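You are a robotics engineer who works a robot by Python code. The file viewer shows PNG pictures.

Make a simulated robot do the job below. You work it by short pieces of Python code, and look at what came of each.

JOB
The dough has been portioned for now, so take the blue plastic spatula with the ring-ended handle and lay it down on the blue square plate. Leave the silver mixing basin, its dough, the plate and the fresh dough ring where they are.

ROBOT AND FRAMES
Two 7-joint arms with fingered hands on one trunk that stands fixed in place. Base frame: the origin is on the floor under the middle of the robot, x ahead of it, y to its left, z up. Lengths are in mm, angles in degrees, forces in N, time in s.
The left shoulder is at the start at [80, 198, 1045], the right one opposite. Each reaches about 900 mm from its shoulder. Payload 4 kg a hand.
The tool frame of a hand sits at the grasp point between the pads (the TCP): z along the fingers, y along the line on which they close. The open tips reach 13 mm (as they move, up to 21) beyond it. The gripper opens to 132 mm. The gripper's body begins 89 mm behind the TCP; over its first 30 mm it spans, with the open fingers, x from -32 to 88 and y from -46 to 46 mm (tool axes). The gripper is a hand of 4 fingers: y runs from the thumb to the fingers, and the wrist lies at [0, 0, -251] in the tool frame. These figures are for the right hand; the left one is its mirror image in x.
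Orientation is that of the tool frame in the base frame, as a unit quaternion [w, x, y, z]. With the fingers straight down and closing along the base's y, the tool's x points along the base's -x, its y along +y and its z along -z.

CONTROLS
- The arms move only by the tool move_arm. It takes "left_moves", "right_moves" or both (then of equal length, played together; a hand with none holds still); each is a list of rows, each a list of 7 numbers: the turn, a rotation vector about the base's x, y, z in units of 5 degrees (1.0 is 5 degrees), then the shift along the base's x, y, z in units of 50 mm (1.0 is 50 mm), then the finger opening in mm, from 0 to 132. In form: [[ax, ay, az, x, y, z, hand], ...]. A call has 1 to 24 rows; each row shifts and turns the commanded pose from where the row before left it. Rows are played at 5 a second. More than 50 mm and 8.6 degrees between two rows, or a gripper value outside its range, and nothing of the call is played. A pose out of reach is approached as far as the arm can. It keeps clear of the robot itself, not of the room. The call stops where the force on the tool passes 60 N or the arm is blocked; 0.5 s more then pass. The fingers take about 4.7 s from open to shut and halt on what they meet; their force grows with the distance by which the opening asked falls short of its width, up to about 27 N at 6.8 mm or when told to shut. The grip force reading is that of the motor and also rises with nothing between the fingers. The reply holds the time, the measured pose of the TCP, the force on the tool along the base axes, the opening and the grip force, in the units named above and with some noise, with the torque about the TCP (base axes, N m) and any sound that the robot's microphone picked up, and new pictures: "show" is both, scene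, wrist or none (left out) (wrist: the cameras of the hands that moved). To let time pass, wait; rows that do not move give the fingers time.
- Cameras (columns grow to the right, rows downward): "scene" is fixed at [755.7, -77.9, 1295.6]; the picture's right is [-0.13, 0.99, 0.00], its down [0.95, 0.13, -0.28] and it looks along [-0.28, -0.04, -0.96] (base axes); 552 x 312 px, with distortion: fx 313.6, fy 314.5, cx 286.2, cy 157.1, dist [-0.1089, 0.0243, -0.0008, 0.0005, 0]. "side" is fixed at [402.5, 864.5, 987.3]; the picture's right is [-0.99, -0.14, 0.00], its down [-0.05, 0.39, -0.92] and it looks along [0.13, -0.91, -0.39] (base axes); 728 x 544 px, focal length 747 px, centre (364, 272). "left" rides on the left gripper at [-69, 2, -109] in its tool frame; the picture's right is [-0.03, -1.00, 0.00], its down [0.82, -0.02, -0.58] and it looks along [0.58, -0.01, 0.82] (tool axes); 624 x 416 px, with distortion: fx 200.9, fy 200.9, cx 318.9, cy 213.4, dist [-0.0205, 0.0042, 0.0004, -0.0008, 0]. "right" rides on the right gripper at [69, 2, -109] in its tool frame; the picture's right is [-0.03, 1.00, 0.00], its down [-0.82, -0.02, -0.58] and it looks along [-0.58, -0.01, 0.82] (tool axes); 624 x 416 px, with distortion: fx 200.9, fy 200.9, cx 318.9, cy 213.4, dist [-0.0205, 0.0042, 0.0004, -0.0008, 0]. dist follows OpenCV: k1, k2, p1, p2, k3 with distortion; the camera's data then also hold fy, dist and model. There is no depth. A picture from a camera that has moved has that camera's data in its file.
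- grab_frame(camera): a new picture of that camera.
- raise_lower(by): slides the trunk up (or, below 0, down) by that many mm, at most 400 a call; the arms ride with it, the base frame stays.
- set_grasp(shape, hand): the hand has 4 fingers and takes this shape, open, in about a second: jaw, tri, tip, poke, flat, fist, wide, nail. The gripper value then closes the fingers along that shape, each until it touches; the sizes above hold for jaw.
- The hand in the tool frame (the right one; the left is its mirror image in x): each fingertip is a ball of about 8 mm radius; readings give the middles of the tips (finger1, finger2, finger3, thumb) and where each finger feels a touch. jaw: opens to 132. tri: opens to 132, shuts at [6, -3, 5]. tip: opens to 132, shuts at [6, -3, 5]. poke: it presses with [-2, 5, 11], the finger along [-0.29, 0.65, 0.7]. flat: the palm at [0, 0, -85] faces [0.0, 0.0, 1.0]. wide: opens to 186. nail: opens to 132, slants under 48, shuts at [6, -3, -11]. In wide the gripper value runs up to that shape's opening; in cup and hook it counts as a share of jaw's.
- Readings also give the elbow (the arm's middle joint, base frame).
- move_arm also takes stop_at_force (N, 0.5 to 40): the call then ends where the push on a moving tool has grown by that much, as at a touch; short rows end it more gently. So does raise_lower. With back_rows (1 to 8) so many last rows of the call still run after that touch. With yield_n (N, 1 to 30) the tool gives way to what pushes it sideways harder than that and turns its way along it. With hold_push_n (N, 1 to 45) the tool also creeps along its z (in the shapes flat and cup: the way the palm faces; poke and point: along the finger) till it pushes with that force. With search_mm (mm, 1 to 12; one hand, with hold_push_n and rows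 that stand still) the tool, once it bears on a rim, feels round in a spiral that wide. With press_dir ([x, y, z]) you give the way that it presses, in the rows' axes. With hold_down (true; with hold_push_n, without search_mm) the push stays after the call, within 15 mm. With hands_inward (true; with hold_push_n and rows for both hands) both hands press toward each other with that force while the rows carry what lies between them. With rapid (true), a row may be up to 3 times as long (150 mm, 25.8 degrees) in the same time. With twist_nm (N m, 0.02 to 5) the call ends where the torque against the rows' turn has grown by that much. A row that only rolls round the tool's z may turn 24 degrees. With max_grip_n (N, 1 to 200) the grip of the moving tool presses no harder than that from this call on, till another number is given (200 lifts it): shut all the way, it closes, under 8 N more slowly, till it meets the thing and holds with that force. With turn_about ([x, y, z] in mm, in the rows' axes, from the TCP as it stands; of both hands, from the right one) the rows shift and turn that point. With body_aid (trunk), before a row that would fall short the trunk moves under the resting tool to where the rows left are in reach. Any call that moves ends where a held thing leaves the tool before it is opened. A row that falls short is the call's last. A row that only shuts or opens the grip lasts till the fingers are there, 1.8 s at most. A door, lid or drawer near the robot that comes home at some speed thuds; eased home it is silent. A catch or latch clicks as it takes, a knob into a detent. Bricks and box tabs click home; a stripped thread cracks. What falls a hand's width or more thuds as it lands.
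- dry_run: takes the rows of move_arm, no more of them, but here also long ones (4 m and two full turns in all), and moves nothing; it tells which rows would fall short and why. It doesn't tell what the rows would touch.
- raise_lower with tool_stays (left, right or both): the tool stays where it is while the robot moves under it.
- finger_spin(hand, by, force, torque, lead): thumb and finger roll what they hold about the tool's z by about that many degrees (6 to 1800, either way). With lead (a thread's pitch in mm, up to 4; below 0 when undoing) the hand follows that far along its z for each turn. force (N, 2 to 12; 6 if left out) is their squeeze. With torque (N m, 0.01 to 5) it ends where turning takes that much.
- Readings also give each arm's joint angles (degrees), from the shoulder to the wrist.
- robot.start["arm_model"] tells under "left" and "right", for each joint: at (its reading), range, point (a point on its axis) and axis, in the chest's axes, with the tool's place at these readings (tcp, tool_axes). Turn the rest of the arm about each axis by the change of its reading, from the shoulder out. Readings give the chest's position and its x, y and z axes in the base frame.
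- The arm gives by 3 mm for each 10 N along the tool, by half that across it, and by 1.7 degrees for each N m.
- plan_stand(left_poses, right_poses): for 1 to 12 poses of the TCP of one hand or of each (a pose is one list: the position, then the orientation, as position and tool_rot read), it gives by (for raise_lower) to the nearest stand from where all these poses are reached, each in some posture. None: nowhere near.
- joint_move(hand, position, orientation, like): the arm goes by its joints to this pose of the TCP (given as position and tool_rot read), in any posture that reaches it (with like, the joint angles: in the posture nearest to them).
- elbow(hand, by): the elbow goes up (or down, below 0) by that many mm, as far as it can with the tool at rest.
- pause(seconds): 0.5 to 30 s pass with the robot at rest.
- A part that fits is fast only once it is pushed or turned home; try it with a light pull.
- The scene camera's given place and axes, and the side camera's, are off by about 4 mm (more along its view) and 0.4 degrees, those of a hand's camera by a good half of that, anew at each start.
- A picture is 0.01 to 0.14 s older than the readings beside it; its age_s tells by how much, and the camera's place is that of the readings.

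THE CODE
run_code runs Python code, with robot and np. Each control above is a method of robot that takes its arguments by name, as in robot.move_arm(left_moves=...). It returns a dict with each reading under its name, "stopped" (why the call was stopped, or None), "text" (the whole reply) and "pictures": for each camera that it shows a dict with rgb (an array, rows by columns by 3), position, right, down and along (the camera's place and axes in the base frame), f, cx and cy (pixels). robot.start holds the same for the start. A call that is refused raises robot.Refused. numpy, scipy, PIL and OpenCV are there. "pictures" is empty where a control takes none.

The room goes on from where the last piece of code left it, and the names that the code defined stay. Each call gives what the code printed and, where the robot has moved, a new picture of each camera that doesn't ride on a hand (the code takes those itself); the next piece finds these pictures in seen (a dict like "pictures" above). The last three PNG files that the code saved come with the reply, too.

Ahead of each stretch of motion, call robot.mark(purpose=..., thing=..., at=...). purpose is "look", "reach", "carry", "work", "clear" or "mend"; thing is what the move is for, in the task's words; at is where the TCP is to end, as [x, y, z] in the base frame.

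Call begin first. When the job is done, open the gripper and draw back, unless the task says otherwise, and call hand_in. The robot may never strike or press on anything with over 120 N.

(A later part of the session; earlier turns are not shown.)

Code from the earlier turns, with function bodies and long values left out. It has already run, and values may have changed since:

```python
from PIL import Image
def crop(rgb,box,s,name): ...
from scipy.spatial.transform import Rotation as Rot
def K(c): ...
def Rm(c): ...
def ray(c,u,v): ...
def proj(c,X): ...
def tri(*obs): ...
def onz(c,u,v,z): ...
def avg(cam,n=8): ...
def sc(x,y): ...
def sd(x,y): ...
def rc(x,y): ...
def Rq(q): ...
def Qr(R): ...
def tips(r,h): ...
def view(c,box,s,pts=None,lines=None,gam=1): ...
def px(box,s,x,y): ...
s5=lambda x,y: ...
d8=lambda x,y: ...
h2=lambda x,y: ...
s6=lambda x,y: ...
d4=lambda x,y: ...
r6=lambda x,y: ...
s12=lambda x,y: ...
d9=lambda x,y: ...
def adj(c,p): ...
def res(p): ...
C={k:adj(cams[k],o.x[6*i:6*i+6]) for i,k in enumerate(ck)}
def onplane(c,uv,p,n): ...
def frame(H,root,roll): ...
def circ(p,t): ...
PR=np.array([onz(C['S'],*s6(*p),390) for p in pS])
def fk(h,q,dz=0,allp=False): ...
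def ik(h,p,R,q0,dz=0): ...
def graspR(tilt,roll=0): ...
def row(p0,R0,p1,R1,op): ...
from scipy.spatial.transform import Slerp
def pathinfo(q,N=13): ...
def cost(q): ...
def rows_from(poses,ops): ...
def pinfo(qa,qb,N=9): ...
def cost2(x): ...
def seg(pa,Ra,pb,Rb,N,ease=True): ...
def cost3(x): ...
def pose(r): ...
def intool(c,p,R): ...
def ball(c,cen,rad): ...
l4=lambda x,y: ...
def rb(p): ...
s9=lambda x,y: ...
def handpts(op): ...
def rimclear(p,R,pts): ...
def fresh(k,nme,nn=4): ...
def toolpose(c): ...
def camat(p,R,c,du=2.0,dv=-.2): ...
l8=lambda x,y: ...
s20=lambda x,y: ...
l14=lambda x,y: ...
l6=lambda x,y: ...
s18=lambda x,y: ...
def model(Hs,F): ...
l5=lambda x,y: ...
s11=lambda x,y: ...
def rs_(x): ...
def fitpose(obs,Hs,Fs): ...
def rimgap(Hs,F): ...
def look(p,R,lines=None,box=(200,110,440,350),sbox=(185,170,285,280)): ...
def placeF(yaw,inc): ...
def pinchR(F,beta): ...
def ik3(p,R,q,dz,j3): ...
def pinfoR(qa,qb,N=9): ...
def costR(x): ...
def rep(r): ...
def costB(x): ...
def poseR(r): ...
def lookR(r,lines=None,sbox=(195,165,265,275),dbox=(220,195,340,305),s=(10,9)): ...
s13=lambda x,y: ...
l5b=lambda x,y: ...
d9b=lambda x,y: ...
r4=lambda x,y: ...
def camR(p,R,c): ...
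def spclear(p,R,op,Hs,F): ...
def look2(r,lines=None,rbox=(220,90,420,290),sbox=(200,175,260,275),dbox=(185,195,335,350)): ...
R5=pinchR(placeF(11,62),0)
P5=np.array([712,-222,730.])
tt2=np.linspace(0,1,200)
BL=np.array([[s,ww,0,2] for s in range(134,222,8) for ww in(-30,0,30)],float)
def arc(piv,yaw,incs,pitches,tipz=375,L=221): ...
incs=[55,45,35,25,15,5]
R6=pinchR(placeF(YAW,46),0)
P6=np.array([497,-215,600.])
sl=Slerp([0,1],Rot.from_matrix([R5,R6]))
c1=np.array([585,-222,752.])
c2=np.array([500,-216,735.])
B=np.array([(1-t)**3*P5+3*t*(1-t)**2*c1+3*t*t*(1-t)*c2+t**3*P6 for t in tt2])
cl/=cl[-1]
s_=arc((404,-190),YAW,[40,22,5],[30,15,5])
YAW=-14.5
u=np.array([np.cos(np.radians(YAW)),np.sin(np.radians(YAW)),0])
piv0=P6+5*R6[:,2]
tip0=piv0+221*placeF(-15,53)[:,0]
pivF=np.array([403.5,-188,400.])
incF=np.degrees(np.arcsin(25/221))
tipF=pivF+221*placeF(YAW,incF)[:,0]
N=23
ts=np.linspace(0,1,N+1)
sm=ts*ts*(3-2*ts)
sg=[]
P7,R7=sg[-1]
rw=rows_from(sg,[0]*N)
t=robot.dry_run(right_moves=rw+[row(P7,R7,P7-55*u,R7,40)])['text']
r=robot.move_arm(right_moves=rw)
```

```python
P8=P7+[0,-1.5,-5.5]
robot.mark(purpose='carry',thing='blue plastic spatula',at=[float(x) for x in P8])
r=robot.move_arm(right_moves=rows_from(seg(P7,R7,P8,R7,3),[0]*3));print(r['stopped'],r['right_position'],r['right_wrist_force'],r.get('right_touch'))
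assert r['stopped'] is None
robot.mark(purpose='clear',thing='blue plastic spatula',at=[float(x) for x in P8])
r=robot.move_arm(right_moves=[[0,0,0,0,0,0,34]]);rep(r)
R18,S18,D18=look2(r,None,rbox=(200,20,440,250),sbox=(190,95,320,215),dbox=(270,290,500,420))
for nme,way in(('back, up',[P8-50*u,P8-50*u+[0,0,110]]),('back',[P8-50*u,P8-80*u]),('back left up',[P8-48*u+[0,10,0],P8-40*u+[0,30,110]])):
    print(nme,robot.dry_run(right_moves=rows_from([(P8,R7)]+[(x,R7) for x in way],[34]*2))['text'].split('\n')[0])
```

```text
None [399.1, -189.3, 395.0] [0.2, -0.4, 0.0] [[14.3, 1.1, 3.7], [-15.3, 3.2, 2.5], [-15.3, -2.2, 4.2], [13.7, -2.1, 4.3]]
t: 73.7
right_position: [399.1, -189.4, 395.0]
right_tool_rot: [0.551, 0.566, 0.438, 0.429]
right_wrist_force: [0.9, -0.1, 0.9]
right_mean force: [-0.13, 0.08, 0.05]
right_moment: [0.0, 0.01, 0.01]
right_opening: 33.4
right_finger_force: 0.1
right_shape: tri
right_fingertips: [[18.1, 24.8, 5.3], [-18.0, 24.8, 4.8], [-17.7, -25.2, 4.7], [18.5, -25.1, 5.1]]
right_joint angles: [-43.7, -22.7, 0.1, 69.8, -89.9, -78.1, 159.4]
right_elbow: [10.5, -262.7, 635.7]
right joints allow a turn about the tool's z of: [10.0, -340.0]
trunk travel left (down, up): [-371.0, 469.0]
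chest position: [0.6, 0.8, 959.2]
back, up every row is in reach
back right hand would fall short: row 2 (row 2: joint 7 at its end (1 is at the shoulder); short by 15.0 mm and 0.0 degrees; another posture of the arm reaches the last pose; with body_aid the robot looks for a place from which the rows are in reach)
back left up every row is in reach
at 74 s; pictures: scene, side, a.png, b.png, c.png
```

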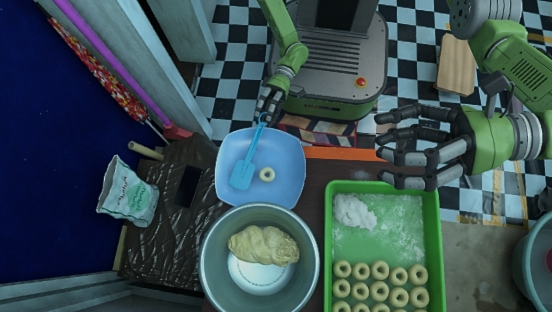

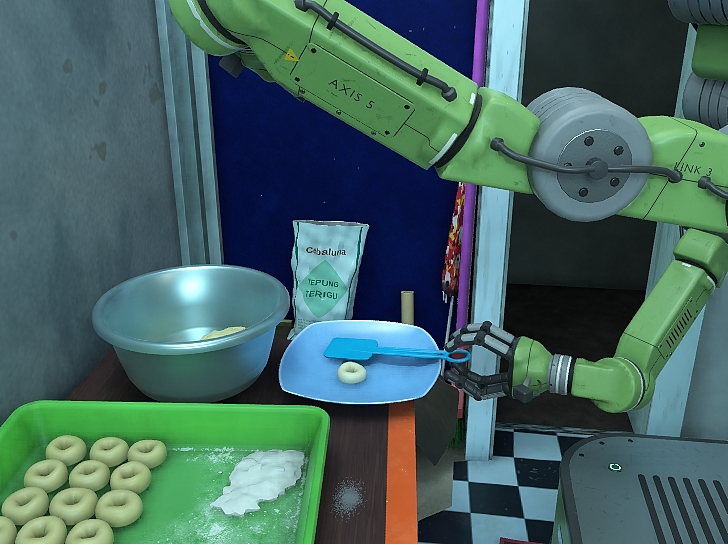

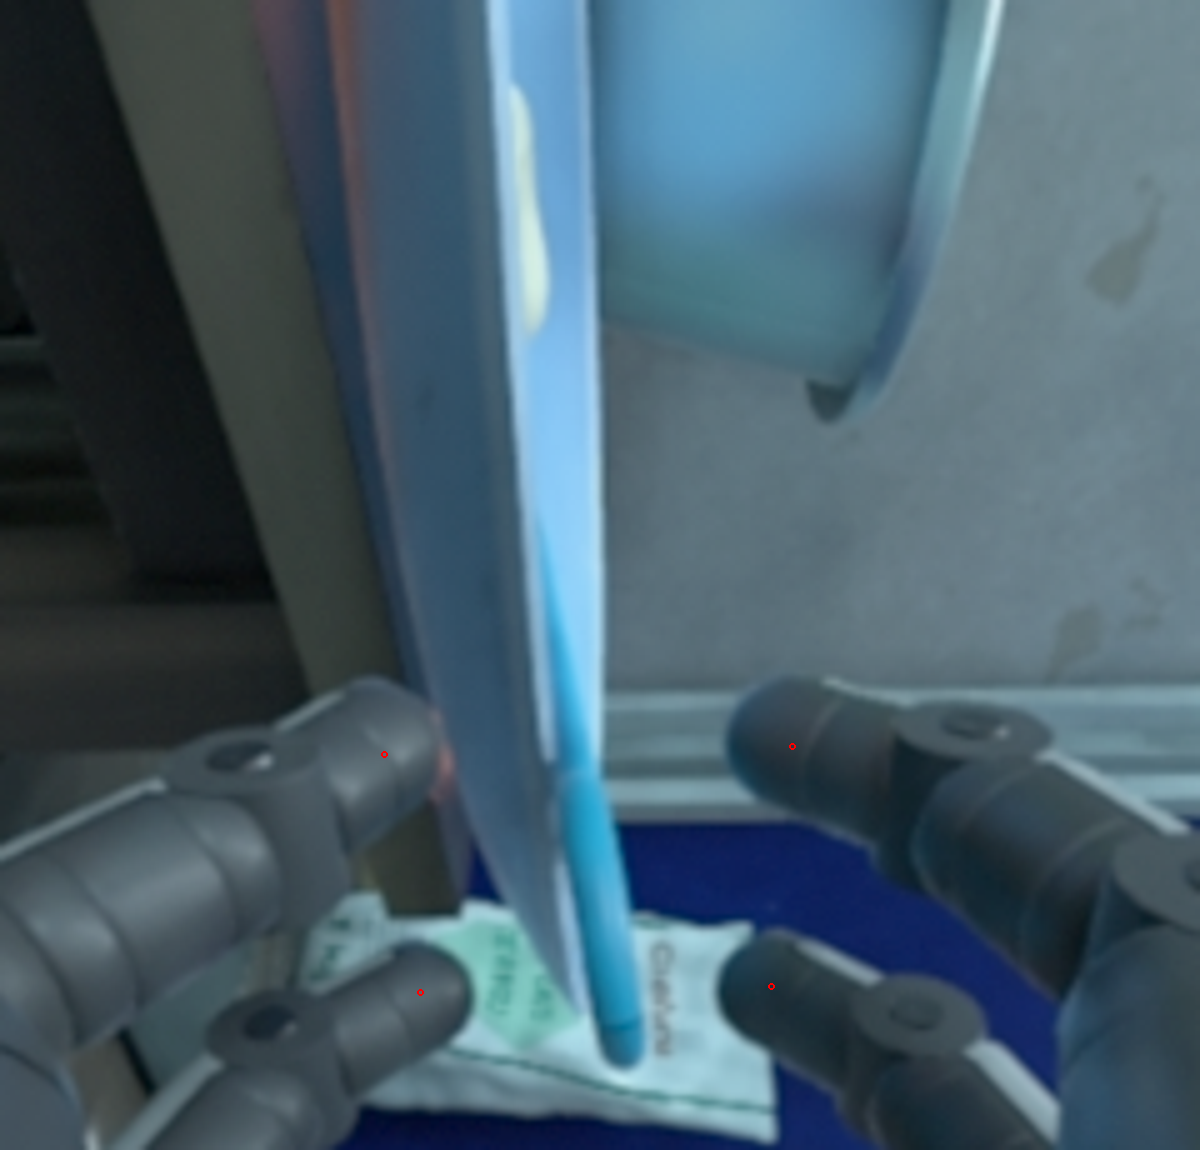

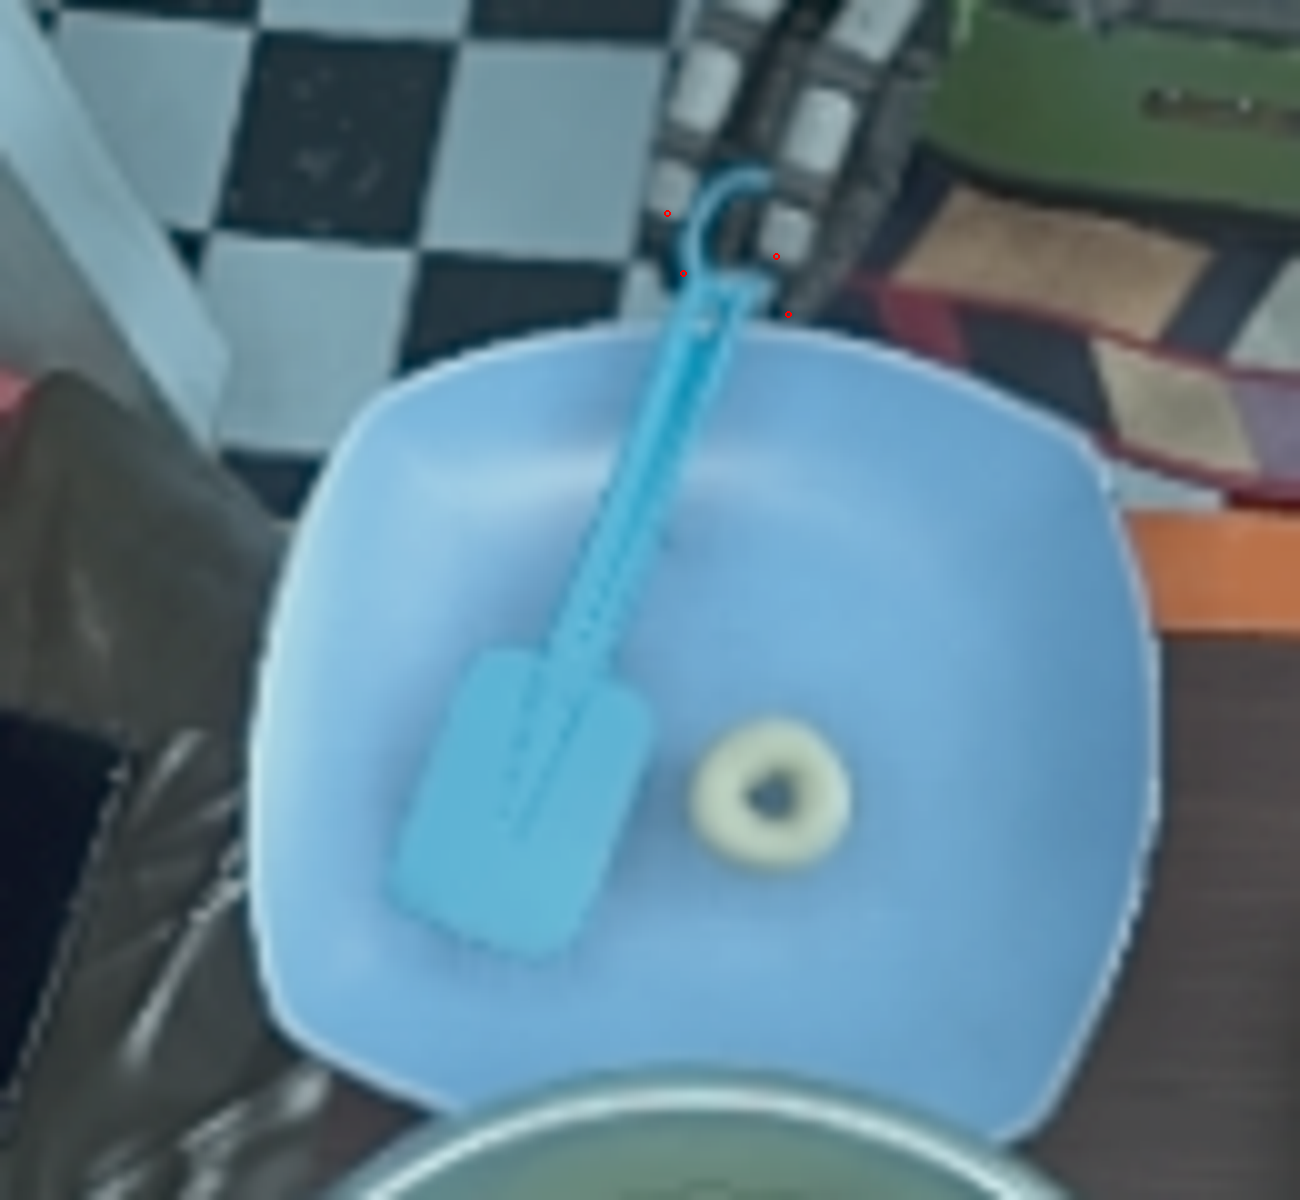

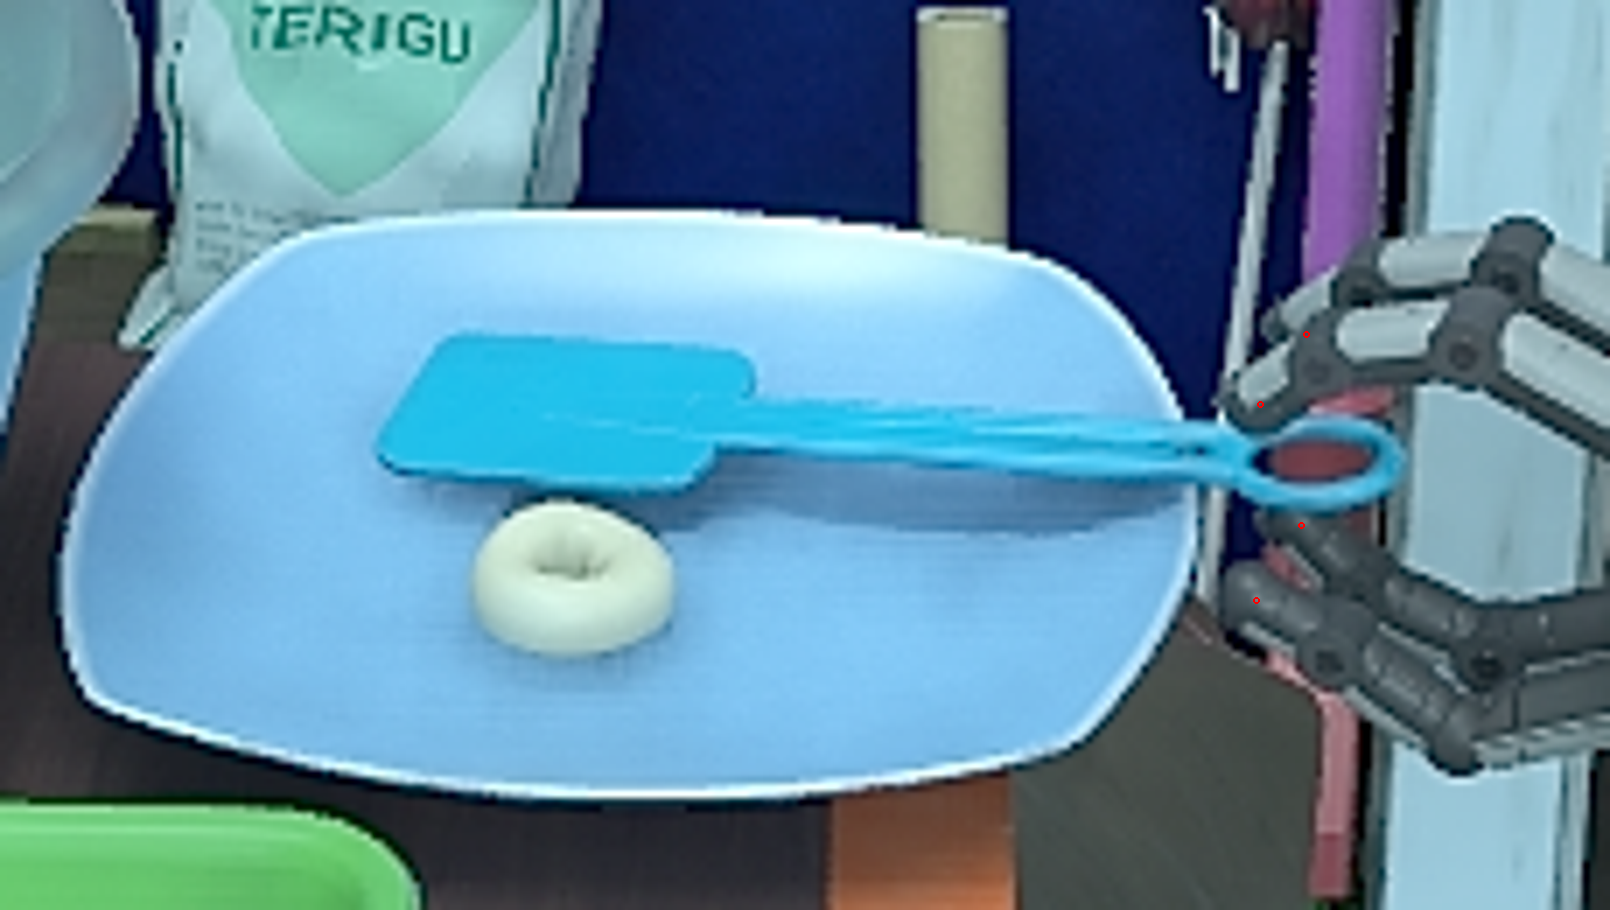

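```python
way=[(0,0),(5,0),(15,0),(28,0),(40,1),(48,5),(51,14),(52,32),(52,56),(52,82),(52,104),(52,118),(52,124)]
sg=[(P8-b*u+[0,0,h],R7) for b,h in way];rw=rows_from(sg,list(np.linspace(34,80,len(sg))[1:]))
t=robot.dry_run(right_moves=rw)['text'];print(t);assert t.startswith('every')
robot.mark(purpose='clear',thing='blue plastic spatula',at=[float(x) for x in sg[-1][0]])
r=robot.move_arm(right_moves=rw);rep(r)
Se=fresh('S','scene',6);De=fresh('D','side',4)
Image.fromarray(np.hstack([np.array(view(c,(85,100,345,312),3)) for c in(C['S'],Se)])).save('a.png')
Image.fromarray(np.vstack([np.array(view(c,(80,200,520,420),3)) for c in(C['D'],De)])).save('b.png')
```

```text
every row is in reach
right fingertips at the last pose, as now bent (base frame): [[358.0, -159.0, 544.0], [349.0, -194.0, 544.0], [348.0, -194.0, 494.0], [357.0, -159.0, 494.0]]
t: 76.6
right_position: [347.9, -174.9, 517.1]
right_tool_rot: [0.551, 0.566, 0.438, 0.428]
right_wrist_force: [-0.1, 0.5, 0.5]
right_moment: [0.0, 0.02, -0.02]
right_opening: 78.7
right_finger_force: 0.0
right_shape: tri
right_fingertips: [[17.6, 47.5, 5.1], [-18.1, 48.2, 5.3], [-17.5, -47.9, 4.8], [17.7, -47.9, 4.9]]
right_joint angles: [-74.8, -43.4, 9.5, 100.8, -54.7, -107.6, 147.6]
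right_elbow: [33.3, -370.4, 676.1]
right joints allow a turn about the tool's z of: [20.0, -330.0]
trunk travel left (down, up): [-371.0, 469.0]
chest position: [0.6, 0.5, 959.2]
at 77 s; pictures: scene, side, a.png, b.png
```

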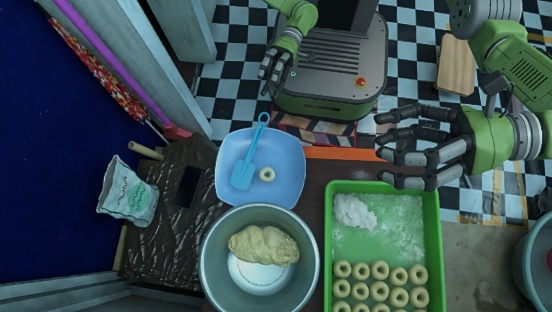

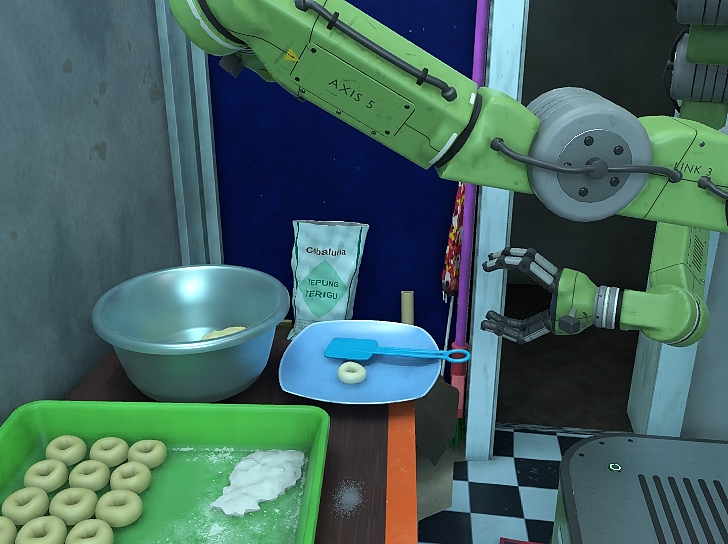

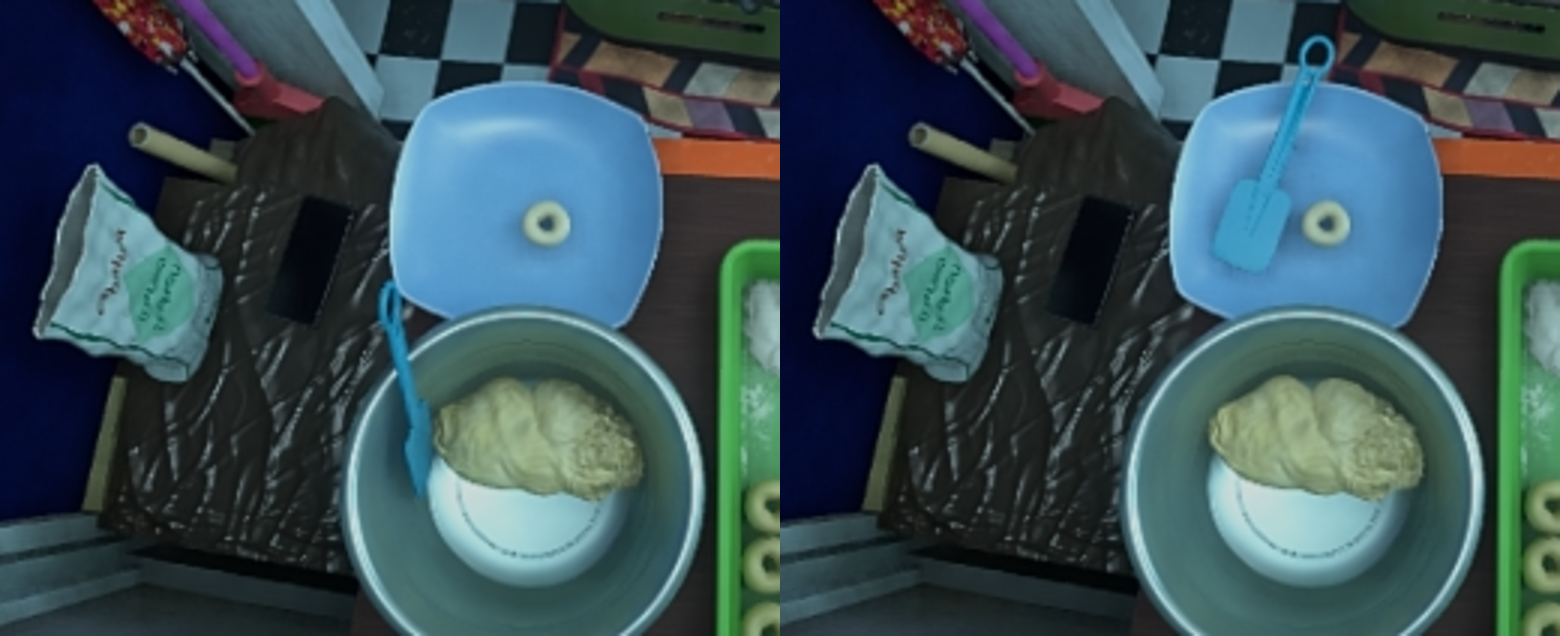

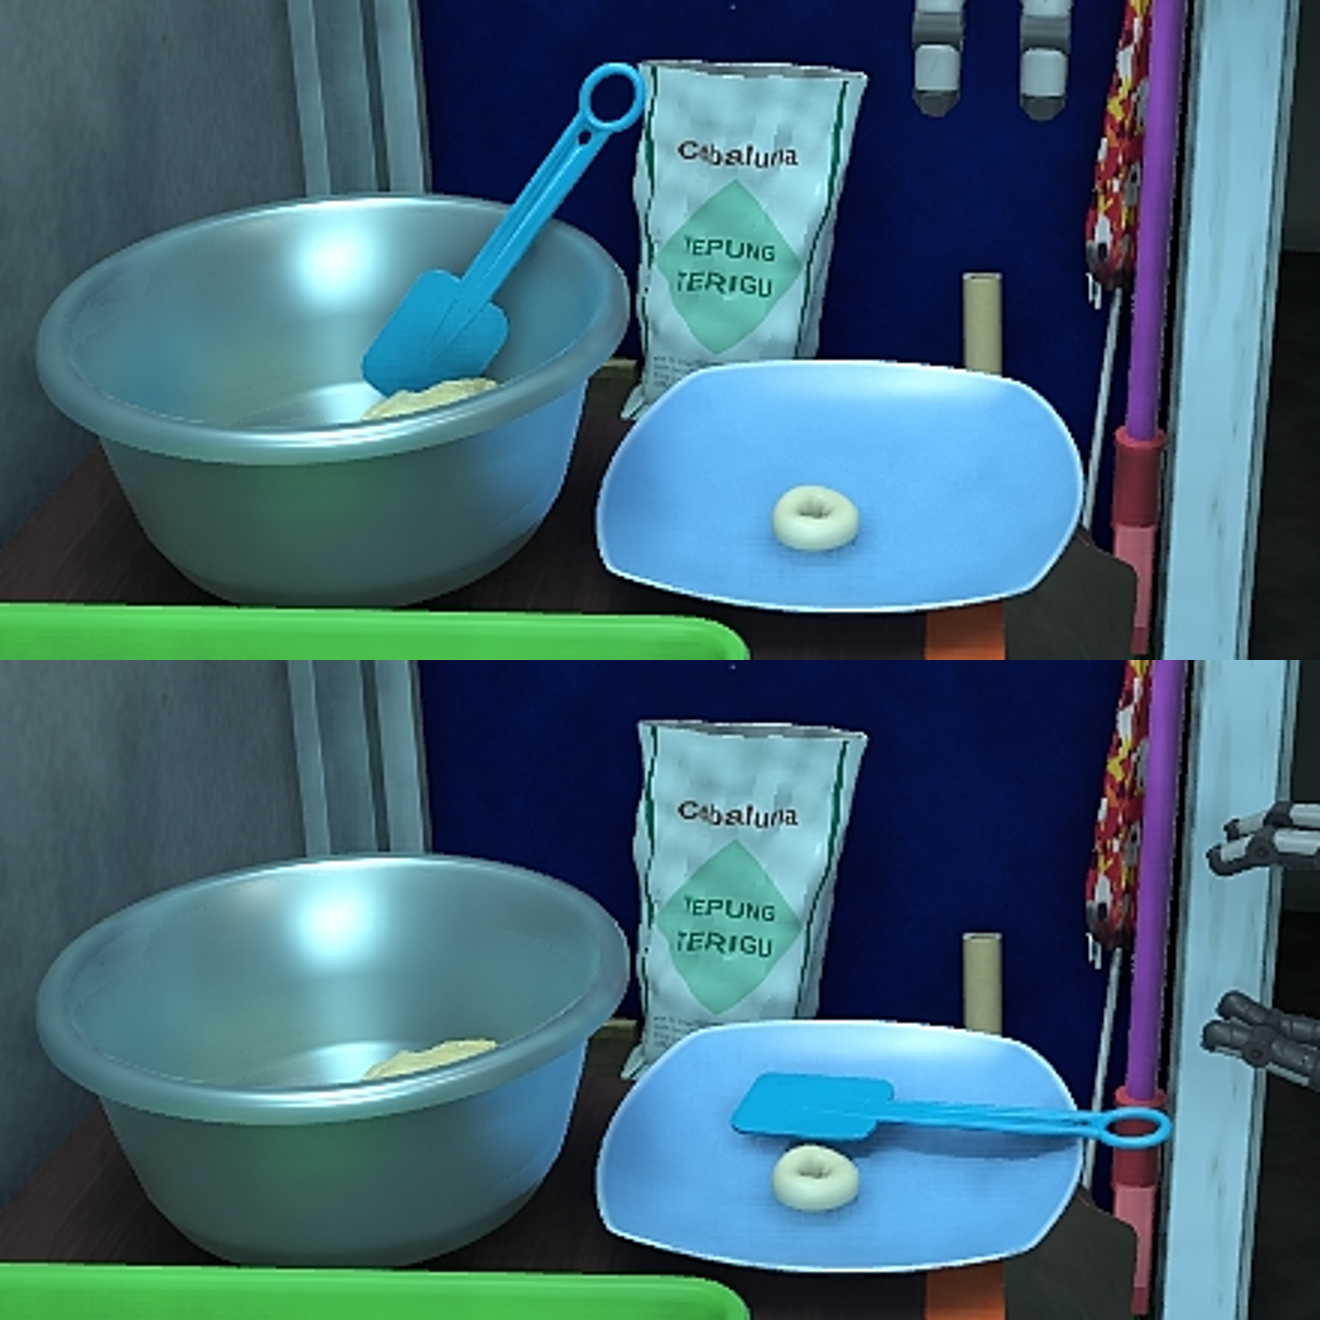

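Request:
hand_in()

```text
Handed in.
```

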